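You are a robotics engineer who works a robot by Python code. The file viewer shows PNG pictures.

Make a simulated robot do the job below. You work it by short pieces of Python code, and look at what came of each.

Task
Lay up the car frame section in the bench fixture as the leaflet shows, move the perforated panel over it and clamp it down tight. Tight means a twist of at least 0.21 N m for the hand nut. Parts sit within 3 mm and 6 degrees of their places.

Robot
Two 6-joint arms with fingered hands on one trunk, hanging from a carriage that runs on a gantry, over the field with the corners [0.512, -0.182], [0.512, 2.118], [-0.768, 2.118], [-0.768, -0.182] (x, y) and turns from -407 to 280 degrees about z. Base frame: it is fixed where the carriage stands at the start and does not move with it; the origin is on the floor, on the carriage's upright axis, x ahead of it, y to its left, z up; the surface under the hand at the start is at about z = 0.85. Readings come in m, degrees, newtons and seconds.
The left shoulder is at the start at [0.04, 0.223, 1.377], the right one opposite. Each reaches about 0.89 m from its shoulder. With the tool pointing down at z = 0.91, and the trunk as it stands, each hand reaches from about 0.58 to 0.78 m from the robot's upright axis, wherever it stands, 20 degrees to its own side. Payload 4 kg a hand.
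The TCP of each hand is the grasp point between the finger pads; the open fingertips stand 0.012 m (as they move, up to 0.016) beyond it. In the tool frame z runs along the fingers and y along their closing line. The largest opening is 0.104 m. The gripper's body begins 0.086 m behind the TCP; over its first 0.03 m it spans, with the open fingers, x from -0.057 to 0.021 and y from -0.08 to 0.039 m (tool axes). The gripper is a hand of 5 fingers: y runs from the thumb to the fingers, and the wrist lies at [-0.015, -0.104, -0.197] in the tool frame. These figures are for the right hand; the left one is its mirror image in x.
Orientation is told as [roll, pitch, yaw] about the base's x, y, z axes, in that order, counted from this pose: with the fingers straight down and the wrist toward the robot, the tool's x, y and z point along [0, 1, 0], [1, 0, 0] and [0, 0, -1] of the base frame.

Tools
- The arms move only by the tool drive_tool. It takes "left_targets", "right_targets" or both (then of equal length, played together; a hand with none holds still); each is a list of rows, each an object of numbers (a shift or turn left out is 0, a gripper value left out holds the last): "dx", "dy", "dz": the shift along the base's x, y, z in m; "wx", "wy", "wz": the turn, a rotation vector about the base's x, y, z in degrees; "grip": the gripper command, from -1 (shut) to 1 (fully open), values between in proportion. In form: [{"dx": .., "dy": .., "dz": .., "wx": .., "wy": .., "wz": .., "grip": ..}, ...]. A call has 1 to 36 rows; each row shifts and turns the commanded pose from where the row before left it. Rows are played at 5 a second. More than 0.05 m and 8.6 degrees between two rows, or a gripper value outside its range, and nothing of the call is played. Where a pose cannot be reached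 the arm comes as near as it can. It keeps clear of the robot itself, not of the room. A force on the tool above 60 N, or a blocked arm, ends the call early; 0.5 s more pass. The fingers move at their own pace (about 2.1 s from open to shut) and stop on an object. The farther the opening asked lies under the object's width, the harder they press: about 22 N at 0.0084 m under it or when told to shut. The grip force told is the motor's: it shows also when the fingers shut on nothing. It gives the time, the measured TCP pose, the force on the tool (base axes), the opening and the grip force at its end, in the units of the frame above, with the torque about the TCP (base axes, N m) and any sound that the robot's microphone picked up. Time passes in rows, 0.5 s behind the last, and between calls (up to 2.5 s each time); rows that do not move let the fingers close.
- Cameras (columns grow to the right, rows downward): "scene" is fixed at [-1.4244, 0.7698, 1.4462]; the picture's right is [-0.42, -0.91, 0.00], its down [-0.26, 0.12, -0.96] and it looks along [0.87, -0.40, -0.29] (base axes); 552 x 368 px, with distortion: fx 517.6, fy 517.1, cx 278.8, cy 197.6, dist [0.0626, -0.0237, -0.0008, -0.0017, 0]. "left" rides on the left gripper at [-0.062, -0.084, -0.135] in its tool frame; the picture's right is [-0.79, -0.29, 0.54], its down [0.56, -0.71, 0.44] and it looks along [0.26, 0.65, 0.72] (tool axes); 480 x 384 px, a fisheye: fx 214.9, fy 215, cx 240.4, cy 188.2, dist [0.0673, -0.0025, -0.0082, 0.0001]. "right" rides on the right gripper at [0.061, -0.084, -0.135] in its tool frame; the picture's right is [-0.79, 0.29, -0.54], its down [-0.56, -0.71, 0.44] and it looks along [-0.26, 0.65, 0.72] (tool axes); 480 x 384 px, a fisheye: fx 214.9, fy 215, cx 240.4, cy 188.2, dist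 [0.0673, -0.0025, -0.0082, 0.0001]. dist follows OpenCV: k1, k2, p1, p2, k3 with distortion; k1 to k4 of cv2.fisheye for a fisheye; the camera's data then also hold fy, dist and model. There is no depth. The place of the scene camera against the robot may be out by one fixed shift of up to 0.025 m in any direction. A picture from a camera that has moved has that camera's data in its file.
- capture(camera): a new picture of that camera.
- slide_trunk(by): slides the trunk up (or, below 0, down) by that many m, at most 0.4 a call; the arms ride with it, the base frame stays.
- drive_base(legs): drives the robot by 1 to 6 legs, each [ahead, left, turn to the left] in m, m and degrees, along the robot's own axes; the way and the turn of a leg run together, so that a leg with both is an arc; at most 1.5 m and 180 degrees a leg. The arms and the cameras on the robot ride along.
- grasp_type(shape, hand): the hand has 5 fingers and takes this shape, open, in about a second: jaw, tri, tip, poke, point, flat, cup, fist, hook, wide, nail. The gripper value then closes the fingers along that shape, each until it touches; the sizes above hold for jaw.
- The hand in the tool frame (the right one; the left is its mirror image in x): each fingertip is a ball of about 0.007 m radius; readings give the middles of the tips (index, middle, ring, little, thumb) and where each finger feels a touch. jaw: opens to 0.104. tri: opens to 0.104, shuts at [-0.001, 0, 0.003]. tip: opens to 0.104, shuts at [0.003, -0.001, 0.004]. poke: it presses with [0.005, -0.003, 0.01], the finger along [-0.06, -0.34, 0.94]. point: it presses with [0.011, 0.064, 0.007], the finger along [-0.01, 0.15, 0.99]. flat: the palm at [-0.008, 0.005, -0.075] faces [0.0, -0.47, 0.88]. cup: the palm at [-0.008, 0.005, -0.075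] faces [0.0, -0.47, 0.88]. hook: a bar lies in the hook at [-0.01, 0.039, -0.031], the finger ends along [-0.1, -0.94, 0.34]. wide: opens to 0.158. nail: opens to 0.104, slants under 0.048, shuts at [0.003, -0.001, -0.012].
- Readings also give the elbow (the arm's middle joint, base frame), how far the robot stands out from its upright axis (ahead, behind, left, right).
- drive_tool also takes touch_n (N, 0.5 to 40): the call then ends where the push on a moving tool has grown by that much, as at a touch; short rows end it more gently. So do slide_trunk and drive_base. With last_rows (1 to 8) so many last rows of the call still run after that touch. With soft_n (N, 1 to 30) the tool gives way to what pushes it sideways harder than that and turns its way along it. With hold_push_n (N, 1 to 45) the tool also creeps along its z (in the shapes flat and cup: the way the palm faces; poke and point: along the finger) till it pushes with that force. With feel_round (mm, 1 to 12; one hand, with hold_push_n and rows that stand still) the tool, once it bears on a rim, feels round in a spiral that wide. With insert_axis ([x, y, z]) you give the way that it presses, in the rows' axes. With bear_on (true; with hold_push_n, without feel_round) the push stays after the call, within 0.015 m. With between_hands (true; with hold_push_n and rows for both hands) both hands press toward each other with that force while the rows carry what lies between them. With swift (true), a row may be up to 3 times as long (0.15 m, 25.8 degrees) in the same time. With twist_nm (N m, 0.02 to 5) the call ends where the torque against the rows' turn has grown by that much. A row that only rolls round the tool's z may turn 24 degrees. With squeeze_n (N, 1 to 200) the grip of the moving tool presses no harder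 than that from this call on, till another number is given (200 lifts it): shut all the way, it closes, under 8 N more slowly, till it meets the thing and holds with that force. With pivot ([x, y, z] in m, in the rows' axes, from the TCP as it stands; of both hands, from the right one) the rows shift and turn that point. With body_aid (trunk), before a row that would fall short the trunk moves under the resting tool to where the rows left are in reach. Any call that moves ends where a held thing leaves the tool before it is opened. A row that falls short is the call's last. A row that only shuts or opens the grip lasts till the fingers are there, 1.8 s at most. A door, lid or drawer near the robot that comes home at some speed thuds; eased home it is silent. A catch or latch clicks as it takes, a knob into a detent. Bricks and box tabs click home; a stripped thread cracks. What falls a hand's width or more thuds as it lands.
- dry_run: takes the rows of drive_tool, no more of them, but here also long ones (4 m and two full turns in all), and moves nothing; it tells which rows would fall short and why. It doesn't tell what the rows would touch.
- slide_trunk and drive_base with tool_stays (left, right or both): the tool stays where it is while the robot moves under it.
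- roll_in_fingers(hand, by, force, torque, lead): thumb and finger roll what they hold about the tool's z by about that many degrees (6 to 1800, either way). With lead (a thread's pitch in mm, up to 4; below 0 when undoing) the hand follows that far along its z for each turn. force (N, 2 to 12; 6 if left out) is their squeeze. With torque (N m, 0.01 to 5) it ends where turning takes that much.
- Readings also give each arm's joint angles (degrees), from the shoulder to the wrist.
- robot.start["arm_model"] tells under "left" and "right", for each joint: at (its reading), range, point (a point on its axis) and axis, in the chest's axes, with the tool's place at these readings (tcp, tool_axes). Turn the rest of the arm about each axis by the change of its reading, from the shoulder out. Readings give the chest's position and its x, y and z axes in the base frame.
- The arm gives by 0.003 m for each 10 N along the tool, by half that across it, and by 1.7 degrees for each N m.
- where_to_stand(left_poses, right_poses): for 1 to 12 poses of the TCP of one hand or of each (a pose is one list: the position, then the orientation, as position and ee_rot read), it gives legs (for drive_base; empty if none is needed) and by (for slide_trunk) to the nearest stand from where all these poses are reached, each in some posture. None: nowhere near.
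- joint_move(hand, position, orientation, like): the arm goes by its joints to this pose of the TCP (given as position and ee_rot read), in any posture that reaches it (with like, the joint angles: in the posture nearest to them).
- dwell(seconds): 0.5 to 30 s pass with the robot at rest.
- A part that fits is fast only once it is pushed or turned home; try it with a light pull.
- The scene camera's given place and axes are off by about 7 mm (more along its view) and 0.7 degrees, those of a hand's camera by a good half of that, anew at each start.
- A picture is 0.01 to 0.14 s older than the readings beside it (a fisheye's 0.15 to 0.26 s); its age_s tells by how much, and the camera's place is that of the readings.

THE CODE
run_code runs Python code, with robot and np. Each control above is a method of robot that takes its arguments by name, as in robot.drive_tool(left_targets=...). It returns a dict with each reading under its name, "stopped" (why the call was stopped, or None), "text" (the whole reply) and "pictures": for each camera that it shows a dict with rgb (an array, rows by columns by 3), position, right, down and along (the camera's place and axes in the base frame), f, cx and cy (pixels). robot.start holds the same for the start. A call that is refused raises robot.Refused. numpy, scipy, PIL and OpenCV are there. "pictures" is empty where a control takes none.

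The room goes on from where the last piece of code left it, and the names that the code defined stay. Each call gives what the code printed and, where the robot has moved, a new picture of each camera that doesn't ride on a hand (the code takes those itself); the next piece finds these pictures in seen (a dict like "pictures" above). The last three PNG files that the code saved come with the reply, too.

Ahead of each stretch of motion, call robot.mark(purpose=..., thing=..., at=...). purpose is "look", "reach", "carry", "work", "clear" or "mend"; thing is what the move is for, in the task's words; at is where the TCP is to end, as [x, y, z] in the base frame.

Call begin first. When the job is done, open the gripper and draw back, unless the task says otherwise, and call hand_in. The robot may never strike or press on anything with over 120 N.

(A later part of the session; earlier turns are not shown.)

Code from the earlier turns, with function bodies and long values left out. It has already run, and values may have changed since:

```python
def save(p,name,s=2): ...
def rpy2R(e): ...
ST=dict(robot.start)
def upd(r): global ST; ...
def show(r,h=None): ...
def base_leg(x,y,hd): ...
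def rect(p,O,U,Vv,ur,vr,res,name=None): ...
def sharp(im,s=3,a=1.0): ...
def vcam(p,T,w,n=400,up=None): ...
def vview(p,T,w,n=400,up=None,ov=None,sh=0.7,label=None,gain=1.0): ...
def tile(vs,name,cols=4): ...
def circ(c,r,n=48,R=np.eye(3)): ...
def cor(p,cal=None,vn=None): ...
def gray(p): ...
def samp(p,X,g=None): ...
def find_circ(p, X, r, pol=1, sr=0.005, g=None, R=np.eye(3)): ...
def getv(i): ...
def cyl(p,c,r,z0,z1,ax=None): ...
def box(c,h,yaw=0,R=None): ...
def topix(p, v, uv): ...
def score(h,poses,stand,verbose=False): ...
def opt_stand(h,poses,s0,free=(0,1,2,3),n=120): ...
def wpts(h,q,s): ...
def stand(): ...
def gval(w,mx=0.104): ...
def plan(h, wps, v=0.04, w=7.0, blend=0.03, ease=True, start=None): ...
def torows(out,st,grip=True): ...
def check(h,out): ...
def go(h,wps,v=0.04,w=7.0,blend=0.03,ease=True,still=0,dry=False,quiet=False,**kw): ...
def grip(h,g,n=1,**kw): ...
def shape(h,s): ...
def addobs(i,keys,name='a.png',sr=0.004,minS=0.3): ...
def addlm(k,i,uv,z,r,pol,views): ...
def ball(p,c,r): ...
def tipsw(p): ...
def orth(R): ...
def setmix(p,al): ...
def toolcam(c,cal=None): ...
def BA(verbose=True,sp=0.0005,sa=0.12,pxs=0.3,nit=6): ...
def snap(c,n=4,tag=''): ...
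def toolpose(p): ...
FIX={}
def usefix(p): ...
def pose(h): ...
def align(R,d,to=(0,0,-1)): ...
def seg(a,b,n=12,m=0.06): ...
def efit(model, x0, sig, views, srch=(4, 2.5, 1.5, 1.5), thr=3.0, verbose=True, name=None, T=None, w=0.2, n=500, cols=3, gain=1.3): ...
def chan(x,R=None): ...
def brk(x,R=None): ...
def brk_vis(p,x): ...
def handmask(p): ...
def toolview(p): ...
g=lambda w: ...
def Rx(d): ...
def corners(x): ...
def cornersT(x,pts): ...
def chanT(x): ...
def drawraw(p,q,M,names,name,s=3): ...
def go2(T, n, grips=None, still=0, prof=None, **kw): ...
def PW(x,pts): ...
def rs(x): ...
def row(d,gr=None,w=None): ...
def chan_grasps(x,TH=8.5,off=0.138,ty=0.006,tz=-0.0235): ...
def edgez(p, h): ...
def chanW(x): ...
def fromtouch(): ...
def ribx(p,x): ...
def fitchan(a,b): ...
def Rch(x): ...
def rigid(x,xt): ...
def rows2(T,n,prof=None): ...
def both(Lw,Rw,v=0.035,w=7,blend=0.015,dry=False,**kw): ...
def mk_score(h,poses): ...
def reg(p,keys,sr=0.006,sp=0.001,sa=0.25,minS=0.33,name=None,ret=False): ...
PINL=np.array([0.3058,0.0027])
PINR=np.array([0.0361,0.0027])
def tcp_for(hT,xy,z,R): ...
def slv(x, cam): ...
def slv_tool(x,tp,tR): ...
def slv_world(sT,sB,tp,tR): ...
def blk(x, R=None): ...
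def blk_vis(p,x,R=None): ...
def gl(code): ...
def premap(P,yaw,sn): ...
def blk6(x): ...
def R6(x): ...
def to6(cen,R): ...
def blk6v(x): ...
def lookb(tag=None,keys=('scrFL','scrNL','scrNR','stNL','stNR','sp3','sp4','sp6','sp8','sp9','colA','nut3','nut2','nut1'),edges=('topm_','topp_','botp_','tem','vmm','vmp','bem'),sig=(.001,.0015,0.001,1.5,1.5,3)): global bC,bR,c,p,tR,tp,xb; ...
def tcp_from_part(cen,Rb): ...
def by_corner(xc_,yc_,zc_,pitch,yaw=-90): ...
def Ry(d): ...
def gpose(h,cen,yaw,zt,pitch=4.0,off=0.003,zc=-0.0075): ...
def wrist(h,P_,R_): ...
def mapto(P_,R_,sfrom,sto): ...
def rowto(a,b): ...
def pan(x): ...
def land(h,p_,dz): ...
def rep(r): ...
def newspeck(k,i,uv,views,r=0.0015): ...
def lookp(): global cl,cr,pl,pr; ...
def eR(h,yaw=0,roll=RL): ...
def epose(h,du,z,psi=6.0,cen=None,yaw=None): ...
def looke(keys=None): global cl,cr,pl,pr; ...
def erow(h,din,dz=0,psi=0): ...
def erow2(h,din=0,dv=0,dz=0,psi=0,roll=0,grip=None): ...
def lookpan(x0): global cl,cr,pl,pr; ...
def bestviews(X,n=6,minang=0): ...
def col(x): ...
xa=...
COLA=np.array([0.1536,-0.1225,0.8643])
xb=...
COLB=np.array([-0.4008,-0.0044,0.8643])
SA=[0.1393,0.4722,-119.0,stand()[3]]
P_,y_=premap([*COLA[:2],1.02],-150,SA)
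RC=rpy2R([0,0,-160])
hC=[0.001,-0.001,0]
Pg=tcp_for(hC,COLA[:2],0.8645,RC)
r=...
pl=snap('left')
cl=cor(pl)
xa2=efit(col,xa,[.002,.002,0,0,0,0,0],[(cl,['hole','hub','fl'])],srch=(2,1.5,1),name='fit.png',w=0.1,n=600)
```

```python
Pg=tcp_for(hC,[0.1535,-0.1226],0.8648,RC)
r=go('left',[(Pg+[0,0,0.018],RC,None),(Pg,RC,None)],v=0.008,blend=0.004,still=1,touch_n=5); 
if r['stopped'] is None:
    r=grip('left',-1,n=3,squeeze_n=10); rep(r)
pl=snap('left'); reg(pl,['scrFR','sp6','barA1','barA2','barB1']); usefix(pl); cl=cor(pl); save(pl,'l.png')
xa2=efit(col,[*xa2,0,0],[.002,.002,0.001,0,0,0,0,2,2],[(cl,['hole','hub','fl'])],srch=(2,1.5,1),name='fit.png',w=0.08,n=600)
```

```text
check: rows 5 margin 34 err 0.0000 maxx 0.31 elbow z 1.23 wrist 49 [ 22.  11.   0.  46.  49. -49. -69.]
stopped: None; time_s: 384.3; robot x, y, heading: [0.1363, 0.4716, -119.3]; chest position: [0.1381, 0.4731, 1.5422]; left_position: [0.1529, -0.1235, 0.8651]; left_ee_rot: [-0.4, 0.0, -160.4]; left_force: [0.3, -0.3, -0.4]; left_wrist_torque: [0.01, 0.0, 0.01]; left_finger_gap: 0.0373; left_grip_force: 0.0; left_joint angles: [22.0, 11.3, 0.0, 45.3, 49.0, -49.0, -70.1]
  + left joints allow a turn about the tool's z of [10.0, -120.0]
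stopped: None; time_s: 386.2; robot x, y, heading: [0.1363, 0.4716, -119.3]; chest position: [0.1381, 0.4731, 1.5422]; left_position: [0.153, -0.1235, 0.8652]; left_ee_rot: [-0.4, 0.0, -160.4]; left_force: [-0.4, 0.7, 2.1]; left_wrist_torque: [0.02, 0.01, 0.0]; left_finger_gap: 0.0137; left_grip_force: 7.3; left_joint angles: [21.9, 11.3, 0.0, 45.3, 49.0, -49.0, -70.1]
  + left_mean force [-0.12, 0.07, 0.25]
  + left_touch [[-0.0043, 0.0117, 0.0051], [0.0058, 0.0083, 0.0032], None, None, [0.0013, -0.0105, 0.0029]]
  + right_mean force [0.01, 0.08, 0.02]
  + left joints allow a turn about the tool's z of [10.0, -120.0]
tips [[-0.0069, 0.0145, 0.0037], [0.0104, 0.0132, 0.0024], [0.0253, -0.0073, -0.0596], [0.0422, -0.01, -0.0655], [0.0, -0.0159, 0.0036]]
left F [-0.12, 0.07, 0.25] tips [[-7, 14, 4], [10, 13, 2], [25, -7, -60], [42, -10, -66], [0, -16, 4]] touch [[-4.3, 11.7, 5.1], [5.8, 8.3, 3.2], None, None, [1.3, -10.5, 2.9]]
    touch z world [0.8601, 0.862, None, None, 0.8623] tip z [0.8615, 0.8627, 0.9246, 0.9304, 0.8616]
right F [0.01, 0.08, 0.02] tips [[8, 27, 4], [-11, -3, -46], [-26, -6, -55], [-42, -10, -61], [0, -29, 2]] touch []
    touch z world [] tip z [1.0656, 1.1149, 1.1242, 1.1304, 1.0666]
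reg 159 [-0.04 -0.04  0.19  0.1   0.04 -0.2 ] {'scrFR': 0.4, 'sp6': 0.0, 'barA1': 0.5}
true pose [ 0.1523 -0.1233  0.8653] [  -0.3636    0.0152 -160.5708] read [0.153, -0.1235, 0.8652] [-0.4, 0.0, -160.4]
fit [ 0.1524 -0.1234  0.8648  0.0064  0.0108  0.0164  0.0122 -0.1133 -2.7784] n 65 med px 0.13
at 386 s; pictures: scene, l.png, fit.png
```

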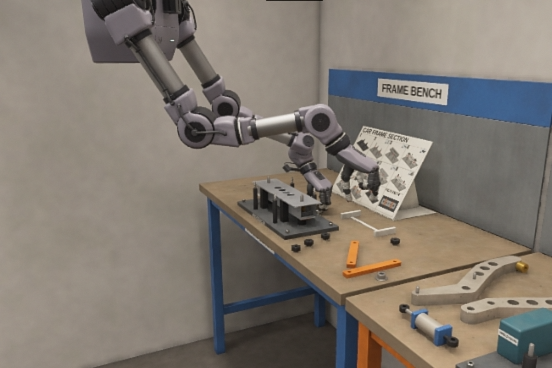

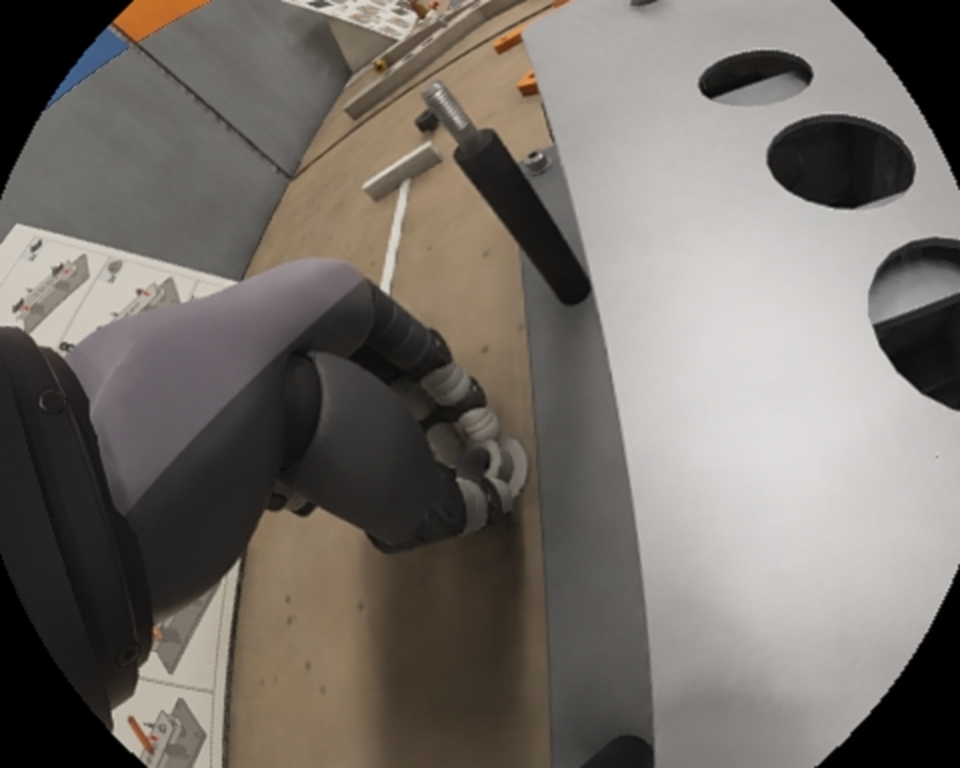

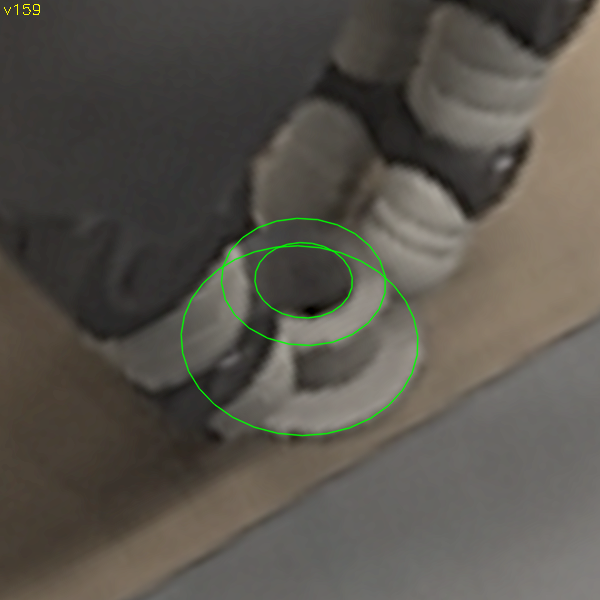

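```python
P0,R0_=pose('left'); hT=R0_.T@(np.array([0.1525,-0.1233,0.8643])-P0); dT=R0_.T@np.array([0,0,-1.]); print(hT,dT)
robot.mark(purpose='carry',thing='flanged collar',at=[0.3058,0.0027,0.961])
RP=align(rpy2R([0,0,-140]),dT)
Ph=tcp_for(hT,PINL[:2],0.992,RP)
r=go('left',[(P0+[0,0,0.02],None,None),(P0+[0,0,0.145],None,None),(Ph+[0,0,0.04],RP,None),(Ph,RP,None)],v=0.035,blend=0.02,still=2); rep(r)
pl=snap('left'); reg(pl,['scrFR','scrFL','scrNL','stNL','stNR','sp3','sp4','sp6','sp8','sp9','barA1','barA2','barB1'],name='reg.png'); usefix(pl); cl=cor(pl); save(pl,'l.png')
P1,R1=pose('left'); c_=P1+R1@hT
xa3=efit(col,[*c_,*xa[3:],0,0],[.002,.002,0.001,0,0,0,0,2,2],[(cl,['hole','hub','fl'])],srch=(2,1.5,1),name='fit.png',w=0.1,n=700); print(c_)
```

```text
[ 0.0001 -0.0001  0.001 ] [0.0063 0.0003 1.    ]
check: rows 12 margin 26 err 0.0000 maxx 0.56 elbow z 1.22 wrist 43 [-29.  34.   0. 112.  38. -43. -12.]
stopped: None; time_s: 389.1; robot x, y, heading: [0.1363, 0.4716, -119.3]; chest position: [0.1381, 0.4731, 1.5422]; left_position: [0.304, 0.0019, 0.993]; left_ee_rot: [-0.3, 0.3, -139.7]; left_force: [-1.0, 0.2, 0.0]; left_wrist_torque: [0.04, -0.03, 0.01]; left_finger_gap: 0.0129; left_grip_force: 9.9; left_joint angles: [-28.8, 33.9, 0.0, 112.2, 36.9, -43.9, -11.5]
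  + left_mean force [-0.41, 0.07, -0.83]
  + left_touch [[-0.004, 0.0097, 0.0042], [0.0062, 0.0089, 0.0038], None, None, [0.0006, -0.0097, 0.0031]]
  + right_mean force [0.08, -0.11, 0.18]
  + left joints allow a turn about the tool's z of [110.0, -150.0]
left F [-0.41, 0.07, -0.83] tips [[-6, 13, 4], [9, 12, 4], [27, -4, -66], [42, -7, -71], [0, -16, 4]] touch [[-4.0, 9.7, 4.2], [6.2, 8.9, 3.8], None, None, [0.6, -9.7, 3.1]]
    touch z world [0.9888, 0.9891, None, None, 0.9899] tip z [0.9887, 0.9887, 1.0587, 1.0636, 0.9895]
right F [0.08, -0.11, 0.18] tips [[8, 27, 4], [-11, -3, -46], [-26, -6, -55], [-42, -10, -61], [0, -29, 2]] touch []
    touch z world [] tip z [1.0656, 1.1149, 1.1242, 1.1304, 1.0666]
reg 160 [ 0.72  0.22  0.3  -0.07 -0.01  0.02] {'scrFL': 0.1, 'scrNL': 0.3, 'stNL': 0.3, 'stNR': 0.2, 'sp4': 0.1, 'sp8': 0.1, 'barA1': 0.2, 'barA2': 0.1, 'barB1': 0.2}
true pose [0.3043 0.0025 0.9934] [  -0.1415    0.2446 -139.6189] read [0.304, 0.0019, 0.993] [-0.3, 0.3, -139.7]
fit [ 0.3051  0.0042  0.9953  0.0064  0.0108  0.0164  0.0122  0.3223 -1.4948] n 70 med px 0.18
[0.3045 0.0025 0.9924]
at 389 s; pictures: scene, reg.png, l.png, fit.png
```

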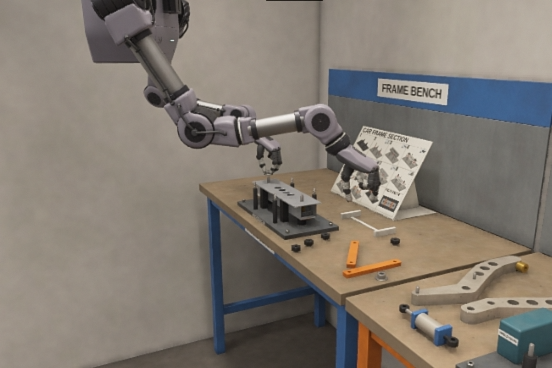

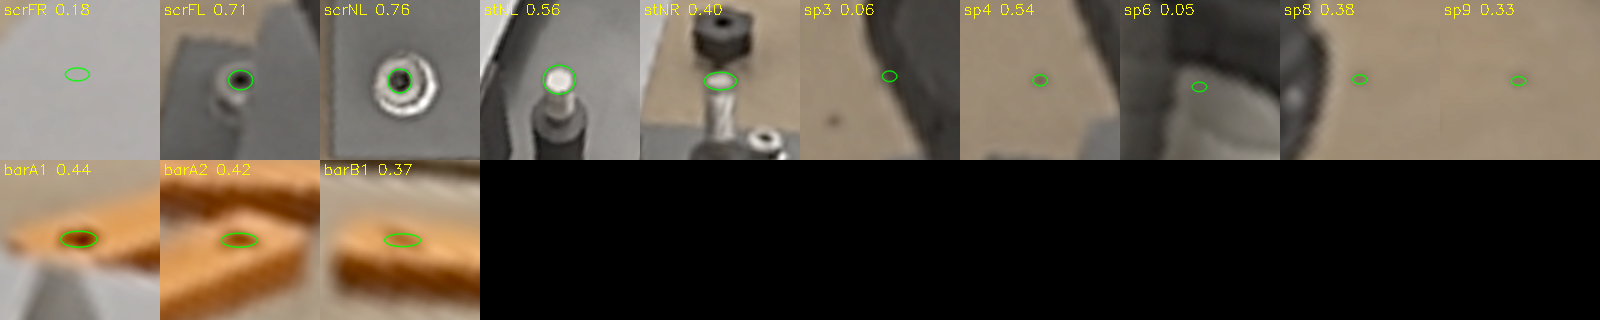

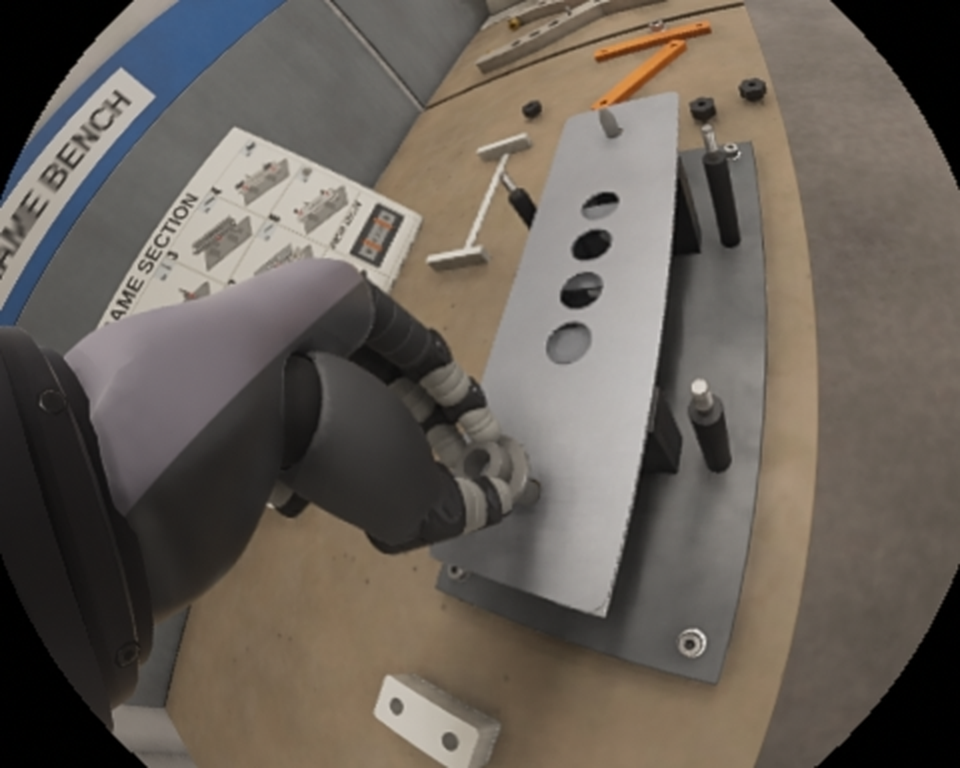

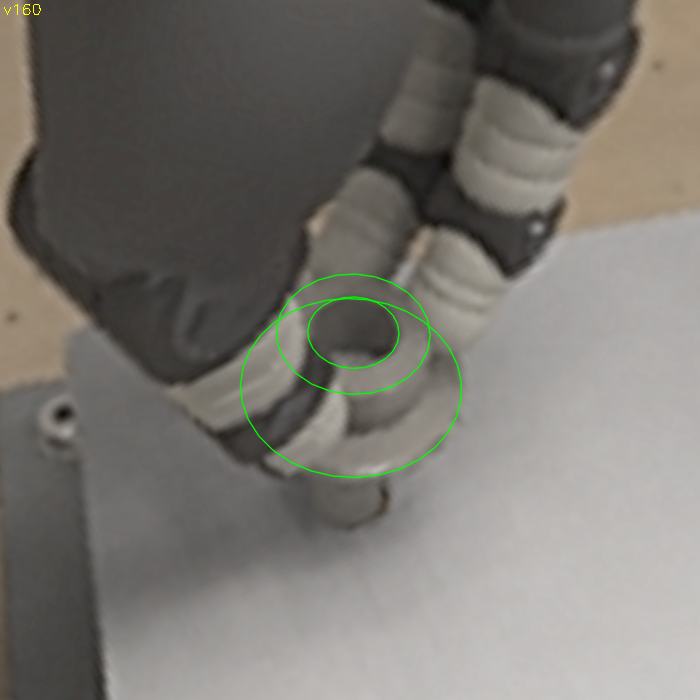

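```python
Pd=P1+[0.0012,-0.0002,0]; 
r=go('left',[([Pd[0],Pd[1],P1[2]-0.006],None,None),([Pd[0],Pd[1],0.9585],None,None)],v=0.005,blend=0.002,touch_n=5); rep(r)
```

```text
check: rows 9 margin 32 err 0.0000 maxx 0.53 elbow z 1.26 wrist 42 [-26.  29.   0. 106.  38. -42. -18.]
stopped: stopped in row 9 (left hand): the force on the tool changed by as much as was asked; the commanded pose now lies on the row's line, as far along as the tool got; time_s: 391.6; robot x, y, heading: [0.1363, 0.4716, -119.3]; chest position: [0.1382, 0.4723, 1.542]; left_position: [0.3064, 0.0022, 0.9617]; left_ee_rot: [-0.3, 0.2, -139.7]; left_force: [-0.8, -0.5, 1.1]; left_wrist_torque: [0.0, 0.01, 0.0]; left_finger_gap: 0.0128; left_grip_force: 9.9; left_joint angles: [-26.5, 30.0, 0.0, 106.2, 38.4, -42.1, -18.0]
  + left_touch [[-0.0042, 0.0103, 0.0049], [0.0063, 0.0083, 0.0062], None, None, [0.0007, -0.0096, 0.0033]]
  + left joints allow a turn about the tool's z of [110.0, -170.0]
  + stopped in row 9 (left hand) the force on the tool changed by as much as was asked; the commanded pose now lies on the row's line, as far along as the tool got
left F [-0.8, -0.5, 1.1] tips [[-6, 13, 4], [9, 12, 4], [27, -4, -66], [42, -7, -71], [0, -16, 4]] touch [[-4.2, 10.3, 4.9], [6.3, 8.3, 6.2], None, None, [0.7, -9.6, 3.3]]
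    touch z world [0.9568, 0.9554, None, None, 0.9584] tip z [0.9574, 0.9574, 1.0274, 1.0323, 0.9582]
right F [0.2, -0.5, -0.5] tips [[8, 27, 4], [-11, -3, -46], [-26, -6, -55], [-42, -10, -61], [0, -29, 2]] touch []
    touch z world [] tip z [1.0657, 1.115, 1.1243, 1.1305, 1.0667]
at 392 s; pictures: scene
```

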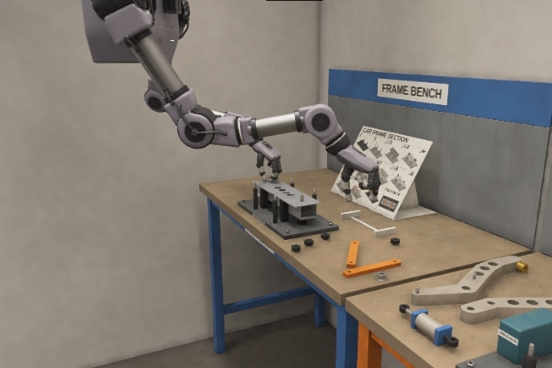

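```python
robot.mark(purpose='clear',thing='flanged collar',at=[0.30,-0.02,1.07])
grip('left',gval(0.04),n=1)
FIX.pop('left',None); P0,R0_=pose('left')
r=go('left',[(P0+[0,0,0.05],None,None),(P0+[0.0,-0.02,0.11],-135,None)],v=0.035,blend=0.015,still=1)
pl=snap('left'); reg(pl,['scrFR','scrFL','scrNL','stNL','stNR','sp3','sp4','sp6','sp8','sp9','barA1','barA2','barB1']); cl=cor(pl)
xa3=efit(col,[*PINL[:2],0.9604,*xa[3:],0,0],[.001,.001,0.002,0,0,0,0,2,2],[(cl,['hub','fl'])],srch=(2,1.5,1),name='fit.png',w=0.1,n=700)
print(stand())
```

```text
stopped: None; time_s: 393.2; robot x, y, heading: [0.1363, 0.4716, -119.3]; chest position: [0.1382, 0.4724, 1.5421]; left_position: [0.308, 0.0029, 0.9616]; left_ee_rot: [-0.3, 0.3, -139.7]; left_force: [0.4, -0.5, -0.2]; left_wrist_torque: [0.02, 0.01, 0.01]; left_finger_gap: 0.0389; left_grip_force: 0.1; left_joint angles: [-26.6, 30.3, 0.0, 106.2, 38.5, -42.1, -17.9]
  + left_mean force [-0.33, -0.19, 0.28]
  + right_mean force [-0.03, 0.19, -0.07]
  + left joints allow a turn about the tool's z of [110.0, -170.0]
tips [[-0.0077, 0.0285, 0.0044], [0.0097, 0.0272, 0.0041], [0.0257, -0.0068, -0.0561], [0.0425, -0.0094, -0.062], [0.0004, -0.0279, 0.0029]]
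check: rows 5 margin 21 err 0.0000 maxx 0.59 elbow z 1.27 wrist 43 [-34.  48.   0. 123.  32. -44.  12.]
stopped: None; time_s: 394.7; robot x, y, heading: [0.1363, 0.4716, -119.3]; chest position: [0.1381, 0.4724, 1.5421]; left_position: [0.3071, -0.0181, 1.0708]; left_ee_rot: [0.2, -0.2, -135.1]; left_force: [-1.2, -1.0, -0.1]; left_wrist_torque: [0.01, 0.01, 0.01]; left_finger_gap: 0.0391; left_grip_force: 0.0; left_joint angles: [-33.3, 48.0, 0.0, 122.6, 31.8, -44.1, 11.5]
  + left joints allow a turn about the tool's z of [100.0, -130.0]
reg 161 [ 0.37  1.22 -0.39 -0.13 -0.12 -0.  ] {'scrFL': 0.2, 'scrNL': 0.3, 'stNL': 0.1, 'stNR': 0.2, 'sp4': 0.1, 'barA1': 0.1, 'barA2': 0.1, 'barB1': 0.1}
fit [ 0.3063  0.0011  0.9549  0.0064  0.0108  0.0164  0.0122  0.885  -5.0562] n 56 med px 0.21
[0.1381, 0.4724, np.float64(-119.25382521798605), 1.5421]
at 395 s; pictures: scene, fit.png
```

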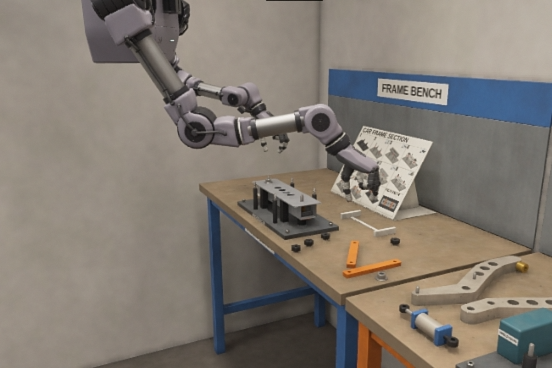

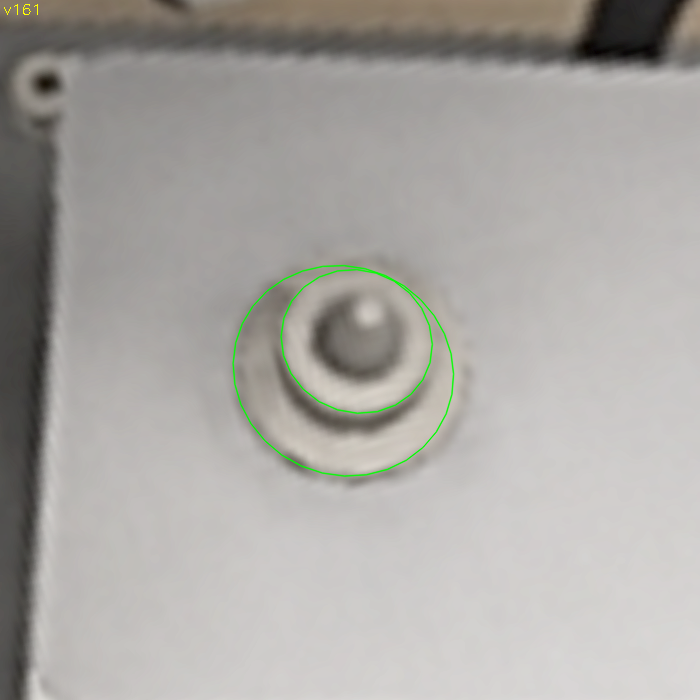

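```python
print(ST['stands out'],ST['left_elbow'])
s=opt_stand('right',[(*COLB[:2],0.864,-90),(*COLB[:2],1.03,-90)],[-0.17,0.58,-85,stand()[3]],free=(0,1,2))
s=opt_stand('right',[(*COLB[:2],0.864,-90),(*COLB[:2],1.03,-90)],[-0.17,0.6,-85,1.5])
```

```text
[0.671, 0.131, 0.559, 0.292] [0.5857, 0.2894, 1.3311]
stand [ -0.5106   0.5776 -25.8131   1.5421]
(np.float64(-0.4008), np.float64(-0.0044), 0.864, -90) 36.7 [ -7.  14.   0.  66. -28. -47.  85.] elbow [-0.62  0.29  1.21]
(np.float64(-0.4008), np.float64(-0.0044), 1.03, -90) 38.5 [-16.  23.   0. 106. -13. -77.  75.] elbow [-0.69  0.26  1.23]
stand [ -0.0213   0.5674 -86.1978   1.4227]
(np.float64(-0.4008), np.float64(-0.0044), 0.864, -90) 39.7 [ 13.  18.   0.  73.  18. -50.  -2.] elbow [-0.34  0.41  1.11]
(np.float64(-0.4008), np.float64(-0.0044), 1.03, -90) 39.1 [ 13.  26.   0. 100.  22. -76.   8.] elbow [-0.38  0.4   1.13]
at 395 s; pictures: none, as the robot has not moved
```

```python
f=mk_score('right',[(*COLB[:2],0.864,-90),(*COLB[:2],1.03,-90)])
for s in([-0.1,0.52,-86,1.542],[-0.08,0.5,-90,1.542],[-0.06,0.57,-86,1.47],[-0.1,0.53,-86,1.50]): print(s); f(np.array(s),True)
f=mk_score('right',[(*PINR[:2],0.96,-80),(*PINR[:2],1.03,-80)])
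for s in([0.2,0.56,-86,1.542],[0.15,0.56,-75,1.542],[0.12,0.6,-75,1.50],[0.15,0.56,-86,1.50]): print(s); f(np.array(s),True)
```

```text
[-0.1, 0.52, -86, 1.542]
(np.float64(-0.4008), np.float64(-0.0044), 0.864, -90) 19.7 [ 10.   6.   0.  56.   6. -30.   0.] elbow [-0.35  0.37  1.21]
(np.float64(-0.4008), np.float64(-0.0044), 1.03, -90) 32.9 [  3.  10.   0.  96.   7. -62.   6.] elbow [-0.38  0.41  1.2 ]
[-0.08, 0.5, -90, 1.542]
(np.float64(-0.4008), np.float64(-0.0044), 0.864, -90) 20.7 [ 10.   5.   0.  57.   9. -31.  -6.] elbow [-0.34  0.37  1.21]
(np.float64(-0.4008), np.float64(-0.0044), 1.03, -90) 30.8 [  3.   9.   0.  97.   8. -63.   1.] elbow [-0.35  0.41  1.2 ]
[-0.06, 0.57, -86, 1.47]
(np.float64(-0.4008), np.float64(-0.0044), 0.864, -90) 31.8 [ 15.  12.   0.  64.  13. -42.  -2.] elbow [-0.34  0.4   1.15]
(np.float64(-0.4008), np.float64(-0.0044), 1.03, -90) 40.3 [ 12.  17.   0.  96.  14. -71.   6.] elbow [-0.37  0.41  1.16]
[-0.1, 0.53, -86, 1.5]
(np.float64(-0.4008), np.float64(-0.0044), 0.864, -90) 28.4 [  8.   7.   0.  67.   6. -39.   2.] elbow [-0.36  0.39  1.17]
(np.float64(-0.4008), np.float64(-0.0044), 1.03, -90) 33.9 [  5.  11.   0. 101.   7. -69.   6.] elbow [-0.38  0.41  1.17]
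[0.2, 0.56, -86, 1.542]
(np.float64(0.0361), np.float64(0.0027), 0.96, -80) 7.1 [ 11.  -7.   0.  75.  -4. -49.  -5.] elbow [0.03 0.41 1.21]
(np.float64(0.0361), np.float64(0.0027), 1.03, -80) 5.1 [ 10.  -9.   0.  88.  -5. -62.  -6.] elbow [0.04 0.42 1.21]
[0.15, 0.56, -75, 1.542]
(np.float64(0.0361), np.float64(0.0027), 0.96, -80) 12.8 [  4.  -3.   0.  82.  -8. -50.   7.] elbow [-0.02  0.41  1.2 ]
(np.float64(0.0361), np.float64(0.0027), 1.03, -80) 11.7 [  4.  -4.   0.  96.  -7. -63.   5.] elbow [-0.02  0.42  1.2 ]
[0.12, 0.6, -75, 1.5]
(np.float64(0.0361), np.float64(0.0027), 0.96, -80) 9.1 [ 12.  -6.   0.  80. -10. -55.   7.] elbow [-0.03  0.42  1.17]
(np.float64(0.0361), np.float64(0.0027), 1.03, -80) 7.5 [ 13.  -7.   0.  92. -10. -68.   5.] elbow [-0.02  0.41  1.17]
[0.15, 0.56, -86, 1.5]
(np.float64(0.0361), np.float64(0.0027), 0.96, -80) -3.9 [ 11. -15.   0.  81. -12. -55.  -4.] elbow [0.02 0.42 1.18]
(np.float64(0.0361), np.float64(0.0027), 1.03, -80) -7.7 [ 12. -17.   0.  92. -13. -67.  -7.] elbow [0.04 0.41 1.18]
at 395 s; pictures: none, as the robot has not moved
```

```python
robot.mark(purpose='reach',thing='flanged collar',at=[-0.4008,-0.0044,0.865])
shape('right','tri')
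SB=[-0.10,0.51,-86,1.542]
r=upd(robot.drive_base(legs=[base_leg(*SB[:3])])); show(r,'right')
FIX.pop('right',None)
RC=rpy2R([0,0,-90]); hCr=[-0.0005,-0.0005,0]
Pg=tcp_for(hCr,COLB[:2],0.8648,RC)
r=go('right',[(Pg+[0,0,0.10],RC,gval(0.05)),(Pg+[0,0,0.03],RC,gval(0.038))],v=0.035,blend=0.02,still=3); print(r['right_fingertips'])
pr=snap('right'); reg(pr,['sq1','sq2','sq3','sq5','barA1','barA2','barB1','barB2','nut1','nut2','nut3','scrFR','scrNR'],name='reg.png'); usefix(pr); cr=cor(pr); save(pr,'r.png')
xb2=efit(col,xb,[.002,.002,0,0,0,0,0],[(cr,['hole','hub','fl'])],srch=(2,1.5,1),name='fit.png',w=0.1,n=600)
```

```text
tips [[0.0115, 0.0574, 0.003], [-0.0102, 0.0512, 0.005], [-0.0264, -0.0062, -0.0551], [-0.042, -0.0101, -0.0614], [0.0001, -0.0584, 0.0015]]
stopped: None; time_s: 397.7; robot x, y, heading: [-0.1013, 0.5101, -86.4]; chest position: [-0.1023, 0.5112, 1.5427]; right_position: [-0.2901, -0.1219, 1.0691]; right_ee_rot: [0.0, -0.3, -86.4]; right_force: [-0.6, -0.1, 0.1]; right_wrist_torque: [0.02, -0.01, 0.02]; right_finger_gap: 0.0954; right_grip_force: 0.0; right_joint angles: [23.3, -5.4, 0.0, 76.8, -6.1, -62.8, 1.6]
check: rows 9 margin 19 err 0.0000 maxx -0.25 elbow z 1.20 wrist 37 [  6.   6.   0.  68.   5. -37.   2.]
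stopped: None; time_s: 400.5; robot x, y, heading: [-0.1016, 0.5102, -86.4]; chest position: [-0.1027, 0.5113, 1.5427]; right_position: [-0.3999, -0.0051, 0.8965]; right_ee_rot: [0.0, -0.2, -89.7]; right_force: [0.3, 0.8, 0.9]; right_wrist_torque: [-0.02, 0.03, -0.02]; right_finger_gap: 0.0361; right_grip_force: 0.1; right_joint angles: [5.6, 6.3, 0.0, 68.6, 5.4, -37.1, 1.9]
  + left_mean force [0.26, -0.03, 0.13]
  + right_mean force [-0.13, 0.19, -0.01]
  + right joints allow a turn about the tool's z of [100.0, -70.0]
[[0.0087, 0.0261, 0.0042], [-0.0103, 0.0263, 0.004], [-0.0266, -0.0065, -0.0558], [-0.042, -0.0101, -0.0614], [0.0001, -0.0274, 0.0032]]
reg 162 [-0.4   0.31 -0.6   0.03 -0.02  0.09] {'barA1': 0.1, 'barA2': 0.1, 'barB1': 0.1, 'barB2': 0.1}
true pose [-0.4001 -0.0052  0.8962] [ -0.0128  -0.0686 -89.6309] read [-0.3999, -0.0051, 0.8965] [0.0, -0.2, -89.7]
fit [-0.401  -0.0046  0.8638  0.0064  0.0108  0.0164  0.0122] n 76 med px 0.17
at 401 s; pictures: scene, reg.png, r.png, fit.png
```

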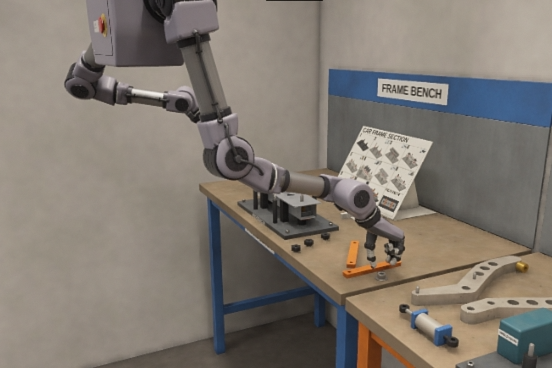

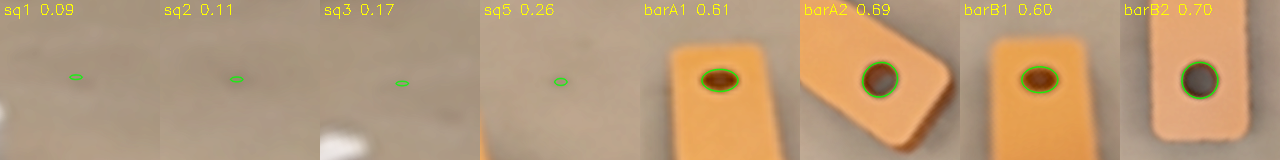

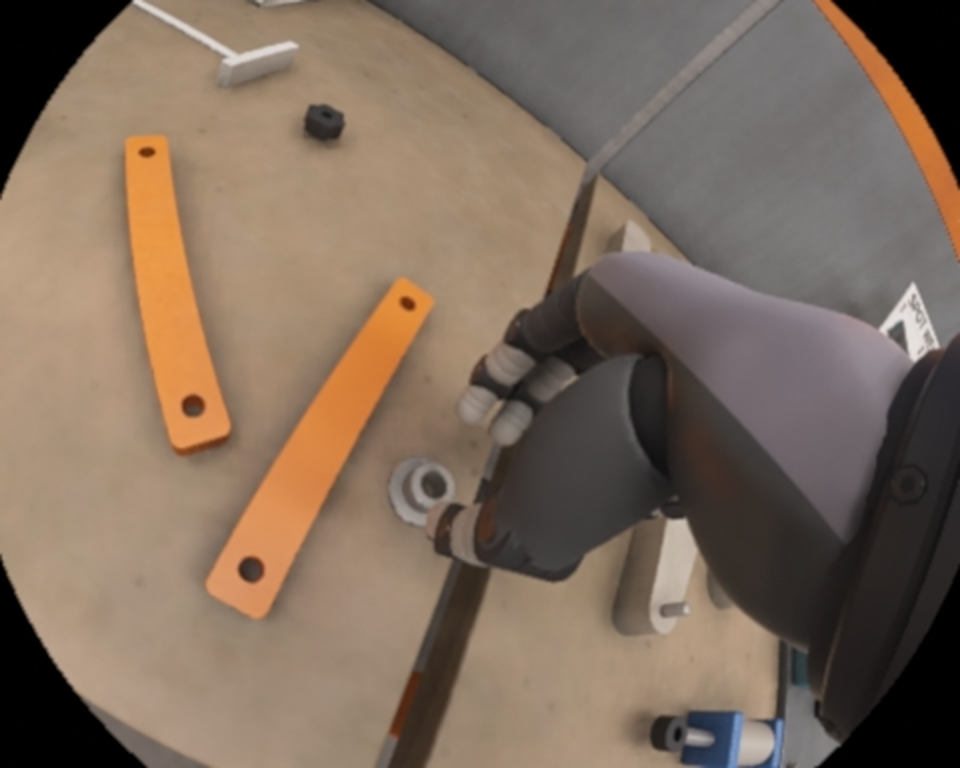

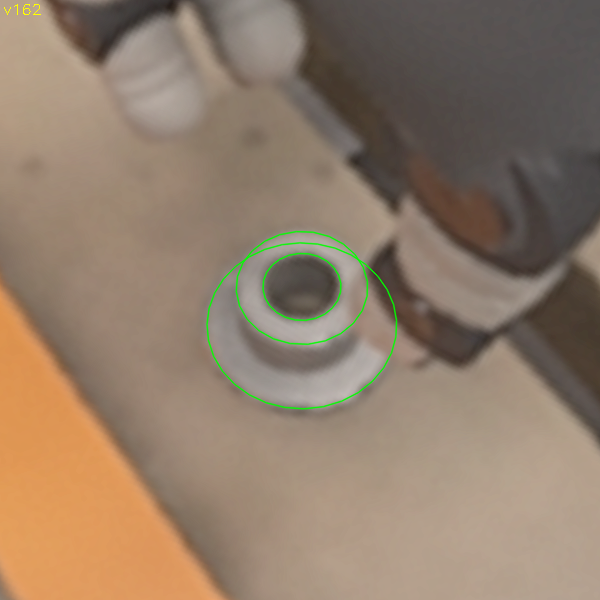

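```python
Pg=tcp_for(hCr,[-0.401,-0.0046],0.8648,RC)
r=go('right',[(Pg+[0,0,0.018],RC,None),(Pg,RC,None)],v=0.008,blend=0.004,still=1,touch_n=5); 
if r['stopped'] is None:
    r=grip('right',-1,n=3,squeeze_n=10); rep(r)
pr=snap('right'); reg(pr,['barA1','barA2','barB1','barB2']); usefix(pr); cr=cor(pr)
xb3=efit(col,[*xb2,0,0],[.002,.002,0.0005,0,0,0,0,1,1],[(cr,['hole','hub','fl'])],srch=(2,1.5,1),name='fit.png',w=0.08,n=600)
```

```text
check: rows 6 margin 29 err 0.0000 maxx -0.25 elbow z 1.21 wrist 30 [  9.   6.   0.  59.   6. -30.   1.]
stopped: None; time_s: 402.4; robot x, y, heading: [-0.1016, 0.5102, -86.4]; chest position: [-0.1027, 0.5113, 1.5427]; right_position: [-0.4007, -0.0056, 0.8629]; right_ee_rot: [0.0, 0.0, -90.2]; right_force: [0.2, 0.1, -0.4]; right_wrist_torque: [0.0, -0.03, 0.01]; right_finger_gap: 0.0359; right_grip_force: 0.0; right_joint angles: [8.6, 5.8, 0.0, 58.0, 5.4, -29.7, 1.3]
  + right joints allow a turn about the tool's z of [80.0, -60.0]
stopped: None; time_s: 404.1; robot x, y, heading: [-0.1016, 0.5102, -86.4]; chest position: [-0.1028, 0.5112, 1.5427]; right_position: [-0.4016, -0.0045, 0.864]; right_ee_rot: [0.0, -0.3, -90.1]; right_force: [-0.2, 0.8, 2.8]; right_wrist_torque: [-0.03, 0.03, -0.04]; right_finger_gap: 0.0132; right_grip_force: 10.5; right_joint angles: [8.5, 5.8, 0.0, 58.3, 5.4, -29.8, 1.4]
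  + left_mean force [-0.11, 0.09, 0.0]
  + right_mean force [-0.18, -0.06, 0.86]
  + right_touch [[0.0036, 0.0135, 0.0077], [-0.0065, 0.0132, 0.0119], None, None, [0.0008, -0.0114, 0.0039]]
  + right joints allow a turn about the tool's z of [80.0, -60.0]
tips [[0.0068, 0.0149, 0.0042], [-0.0096, 0.0149, 0.0045], [-0.0258, -0.0069, -0.06], [-0.0416, -0.0106, -0.0651], [-0.0016, -0.0154, 0.0036]]
left F [-0.11, 0.09, 0.0] tips [[-8, 28, 4], [10, 27, 4], [26, -7, -56], [42, -9, -62], [0, -28, 3]] touch []
    touch z world [] tip z [1.0653, 1.0657, 1.1252, 1.1317, 1.0666]
right F [-0.18, -0.06, 0.86] tips [[7, 15, 4], [-10, 15, 4], [-26, -7, -60], [-42, -11, -65], [-2, -15, 4]] touch [[3.6, 13.5, 7.7], [-6.5, 13.2, 11.9], None, None, [0.8, -11.4, 3.9]]
    touch z world [0.8564, 0.8522, None, None, 0.86] tip z [0.8599, 0.8596, 0.924, 0.929, 0.8603]
reg 163 [-0.25 -0.22 -0.35  0.06 -0.06  0.02] {'barA1': 0.1, 'barA2': 0.1, 'barB1': 0.1, 'barB2': 0.1}
true pose [-0.4018 -0.0051  0.8635] [ -0.0264  -0.1757 -90.1   ] read [-0.4016, -0.0045, 0.864] [0.0, -0.3, -90.1]
fit [-0.4001 -0.0044  0.8645  0.0064  0.0108  0.0164  0.0122  1.559   0.5752] n 77 med px 0.12
at 404 s; pictures: scene, fit.png
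```

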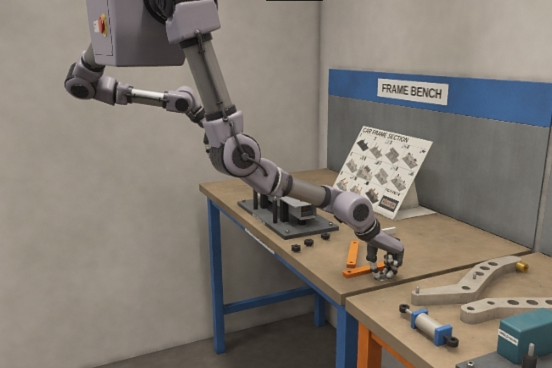

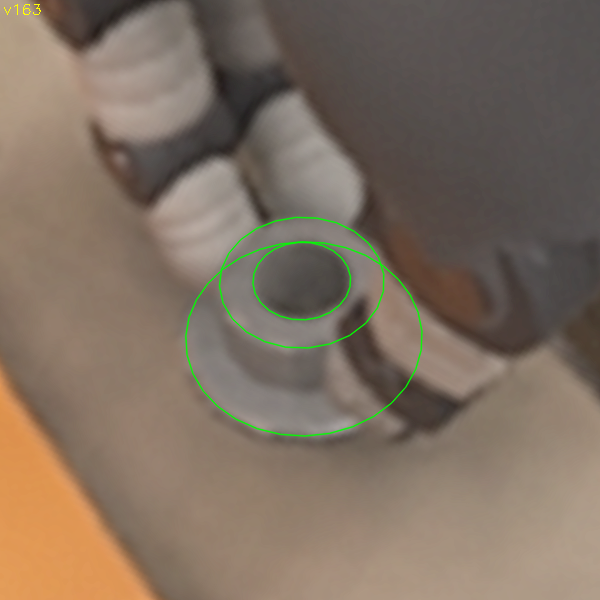

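```python
P0,R0_=pose('right'); hT=R0_.T@(np.array([-0.4004,-0.0046,0.8643])-P0); dT=R0_.T@np.array([0,0,-1.]); print(hT,dT)
robot.mark(purpose='carry',thing='flanged collar',at=[0.0361,0.0027,0.961])
SB2=[0.17,0.57,-72,1.542]
P_,y_=premap([*PINR[:2],1.04],-80,SB2); print(P_,y_)
r=go('right',[(P0+[0,0,0.02],None,None),(P0+[0,0,0.10],None,None),(P_,y_,None)],v=0.035,blend=0.02); rep(r)
r=upd(robot.drive_base(legs=[base_leg(*SB2[:3])])); show(r,'right'); rep(r)
FIX.pop('right',None)
RP=align(rpy2R([0,0,-80]),dT); Ph=tcp_for(hT,PINR[:2],0.993,RP)
r=go('right',[(Ph+[0,0,0.035],RP,None),(Ph,RP,None)],v=0.02,blend=0.008,still=2); rep(r)
pr=snap('right'); reg(pr,['scrFR','scrNR','scrFL','scrNL','stNL','stNR','sp3','sp4','sp6','sp8','sp9','nut1','nut2','nut3'],name='reg.png'); usefix(pr); cr=cor(pr); save(pr,'r.png')
P1,R1=pose('right'); c_=P1+R1@hT
xb3=efit(col,[*c_,*xa[3:],0,0],[.002,.002,0.0007,0,0,0,0,3,3],[(cr,['hole','hub','fl'])],srch=(2,1.5,1),name='fit.png',w=0.1,n=700); print(c_)
```

```text
[ 0.0014 -0.0005 -0.0008] [ 0.0005 -0.0031  1.    ]
[-0.3713 -0.0061  1.04  ] -94.15238454052701
check: rows 7 margin 26 err 0.0000 maxx -0.25 elbow z 1.20 wrist 33 [  2.   3.   0.  99.  -2. -65.   9.]
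stopped: None; time_s: 406.0; robot x, y, heading: [-0.1016, 0.5102, -86.4]; chest position: [-0.1028, 0.5113, 1.5427]; right_position: [-0.371, -0.0054, 1.0401]; right_ee_rot: [0.1, 0.2, -94.2]; right_force: [-0.1, -0.6, -1.2]; right_wrist_torque: [0.0, -0.02, 0.03]; right_finger_gap: 0.0128; right_grip_force: 10.1; right_joint angles: [2.3, 3.0, 0.0, 99.2, -2.4, -64.9, 9.3]
  + right_touch [[0.0053, 0.0124, 0.0055], [-0.0059, 0.0071, 0.003], None, None, [0.0013, -0.0099, 0.0039]]
  + right joints allow a turn about the tool's z of [140.0, -130.0]
left F [0.2, 0.8, -0.5] tips [[-8, 28, 4], [10, 27, 4], [26, -7, -56], [42, -9, -62], [0, -28, 3]] touch []
    touch z world [] tip z [1.0653, 1.0657, 1.1252, 1.1317, 1.0666]
right F [-0.1, -0.6, -1.2] tips [[7, 15, 4], [-10, 12, 3], [-27, -5, -65], [-43, -7, -71], [0, -14, 3]] touch [[5.3, 12.4, 5.5], [-5.9, 7.1, 3.0], None, None, [1.3, -9.9, 3.9]]
    touch z world [1.0346, 1.0371, None, None, 1.0362] tip z [1.0359, 1.0372, 1.1048, 1.1115, 1.0374]
stopped: None; time_s: 408.0; robot x, y, heading: [0.1625, 0.5718, -71.6]; chest position: [0.1638, 0.5715, 1.5423]; right_position: [0.032, 0.005, 1.0403]; right_ee_rot: [0.1, 0.1, -79.9]; right_force: [-1.0, 0.6, 0.1]; right_wrist_torque: [0.0, 0.0, -0.04]; right_finger_gap: 0.012; right_grip_force: 10.1; right_joint angles: [2.3, 3.1, 0.0, 99.1, -2.3, -64.9, 9.2]
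  + right_touch [[0.0049, 0.0105, 0.005], [-0.0053, 0.0083, 0.0027], None, None, [0.0013, -0.0099, 0.0041]]
left F [0.3, 0.5, 0.8] tips [[-8, 28, 4], [10, 27, 4], [26, -7, -56], [42, -9, -62], [0, -28, 3]] touch []
    touch z world [] tip z [1.0662, 1.0665, 1.1261, 1.1326, 1.0675]
right F [-1.0, 0.6, 0.1] tips [[7, 15, 4], [-10, 11, 4], [-27, -5, -65], [-43, -7, -71], [0, -14, 3]] touch [[4.9, 10.5, 5.0], [-5.3, 8.3, 2.7], None, None, [1.3, -9.9, 4.1]]
    touch z world [1.0353, 1.0376, None, None, 1.0362] tip z [1.0361, 1.036, 1.105, 1.1116, 1.0375]
check: rows 4 margin 25 err 0.0000 maxx 0.03 elbow z 1.20 wrist 56 [  2.   2.   0.  90.  -4. -56.  10.]
stopped: None; time_s: 409.3; robot x, y, heading: [0.163, 0.5719, -71.6]; chest position: [0.1642, 0.5719, 1.5414]; right_position: [0.0357, 0.0009, 0.9919]; right_ee_rot: [-0.1, -0.4, -79.8]; right_force: [0.4, -0.5, -1.3]; right_wrist_torque: [0.0, 0.01, -0.01]; right_finger_gap: 0.0119; right_grip_force: 10.4; right_joint angles: [2.7, 2.2, 0.0, 89.6, -3.7, -55.5, 9.7]
  + left_mean force [0.51, -0.07, 0.26]
  + right_mean force [0.07, 0.2, -0.53]
  + right_touch [[0.0054, 0.0116, 0.0053], [-0.0051, 0.0085, 0.0033], None, None, [0.0016, -0.0089, 0.0045]]
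  + right joints allow a turn about the tool's z of [150.0, -140.0]
left F [0.51, -0.07, 0.26] tips [[-8, 28, 4], [10, 27, 4], [26, -7, -56], [42, -9, -62], [0, -28, 3]] touch []
    touch z world [] tip z [1.0669, 1.0672, 1.1268, 1.1333, 1.0682]
right F [0.07, 0.2, -0.53] tips [[7, 15, 4], [-10, 11, 4], [-27, -5, -65], [-43, -7, -71], [0, -14, 3]] touch [[5.4, 11.6, 5.3], [-5.1, 8.5, 3.3], None, None, [1.6, -8.9, 4.5]]
    touch z world [0.9867, 0.9887, None, None, 0.9873] tip z [0.9878, 0.9877, 1.0566, 1.0633, 0.989]
reg 164 [ 0.46 -0.01  0.19  0.11  0.15 -0.09] {'scrNR': 0.4, 'stNR': 0.1, 'sp9': 0.1, 'nut1': 0.1, 'nut2': 0.2}
true pose [0.0362 0.0005 0.9922] [ -0.3296  -0.1798 -79.8308] read [0.0357, 0.0009, 0.9919] [-0.1, -0.4, -79.8]
fit [ 0.0394  0.0039  0.9981  0.0064  0.0108  0.0164  0.0122  2.0811 -0.653 ] n 75 med px 0.29
[0.0375 0.0012 0.993 ]
at 409 s; pictures: scene, reg.png, r.png, fit.png
```

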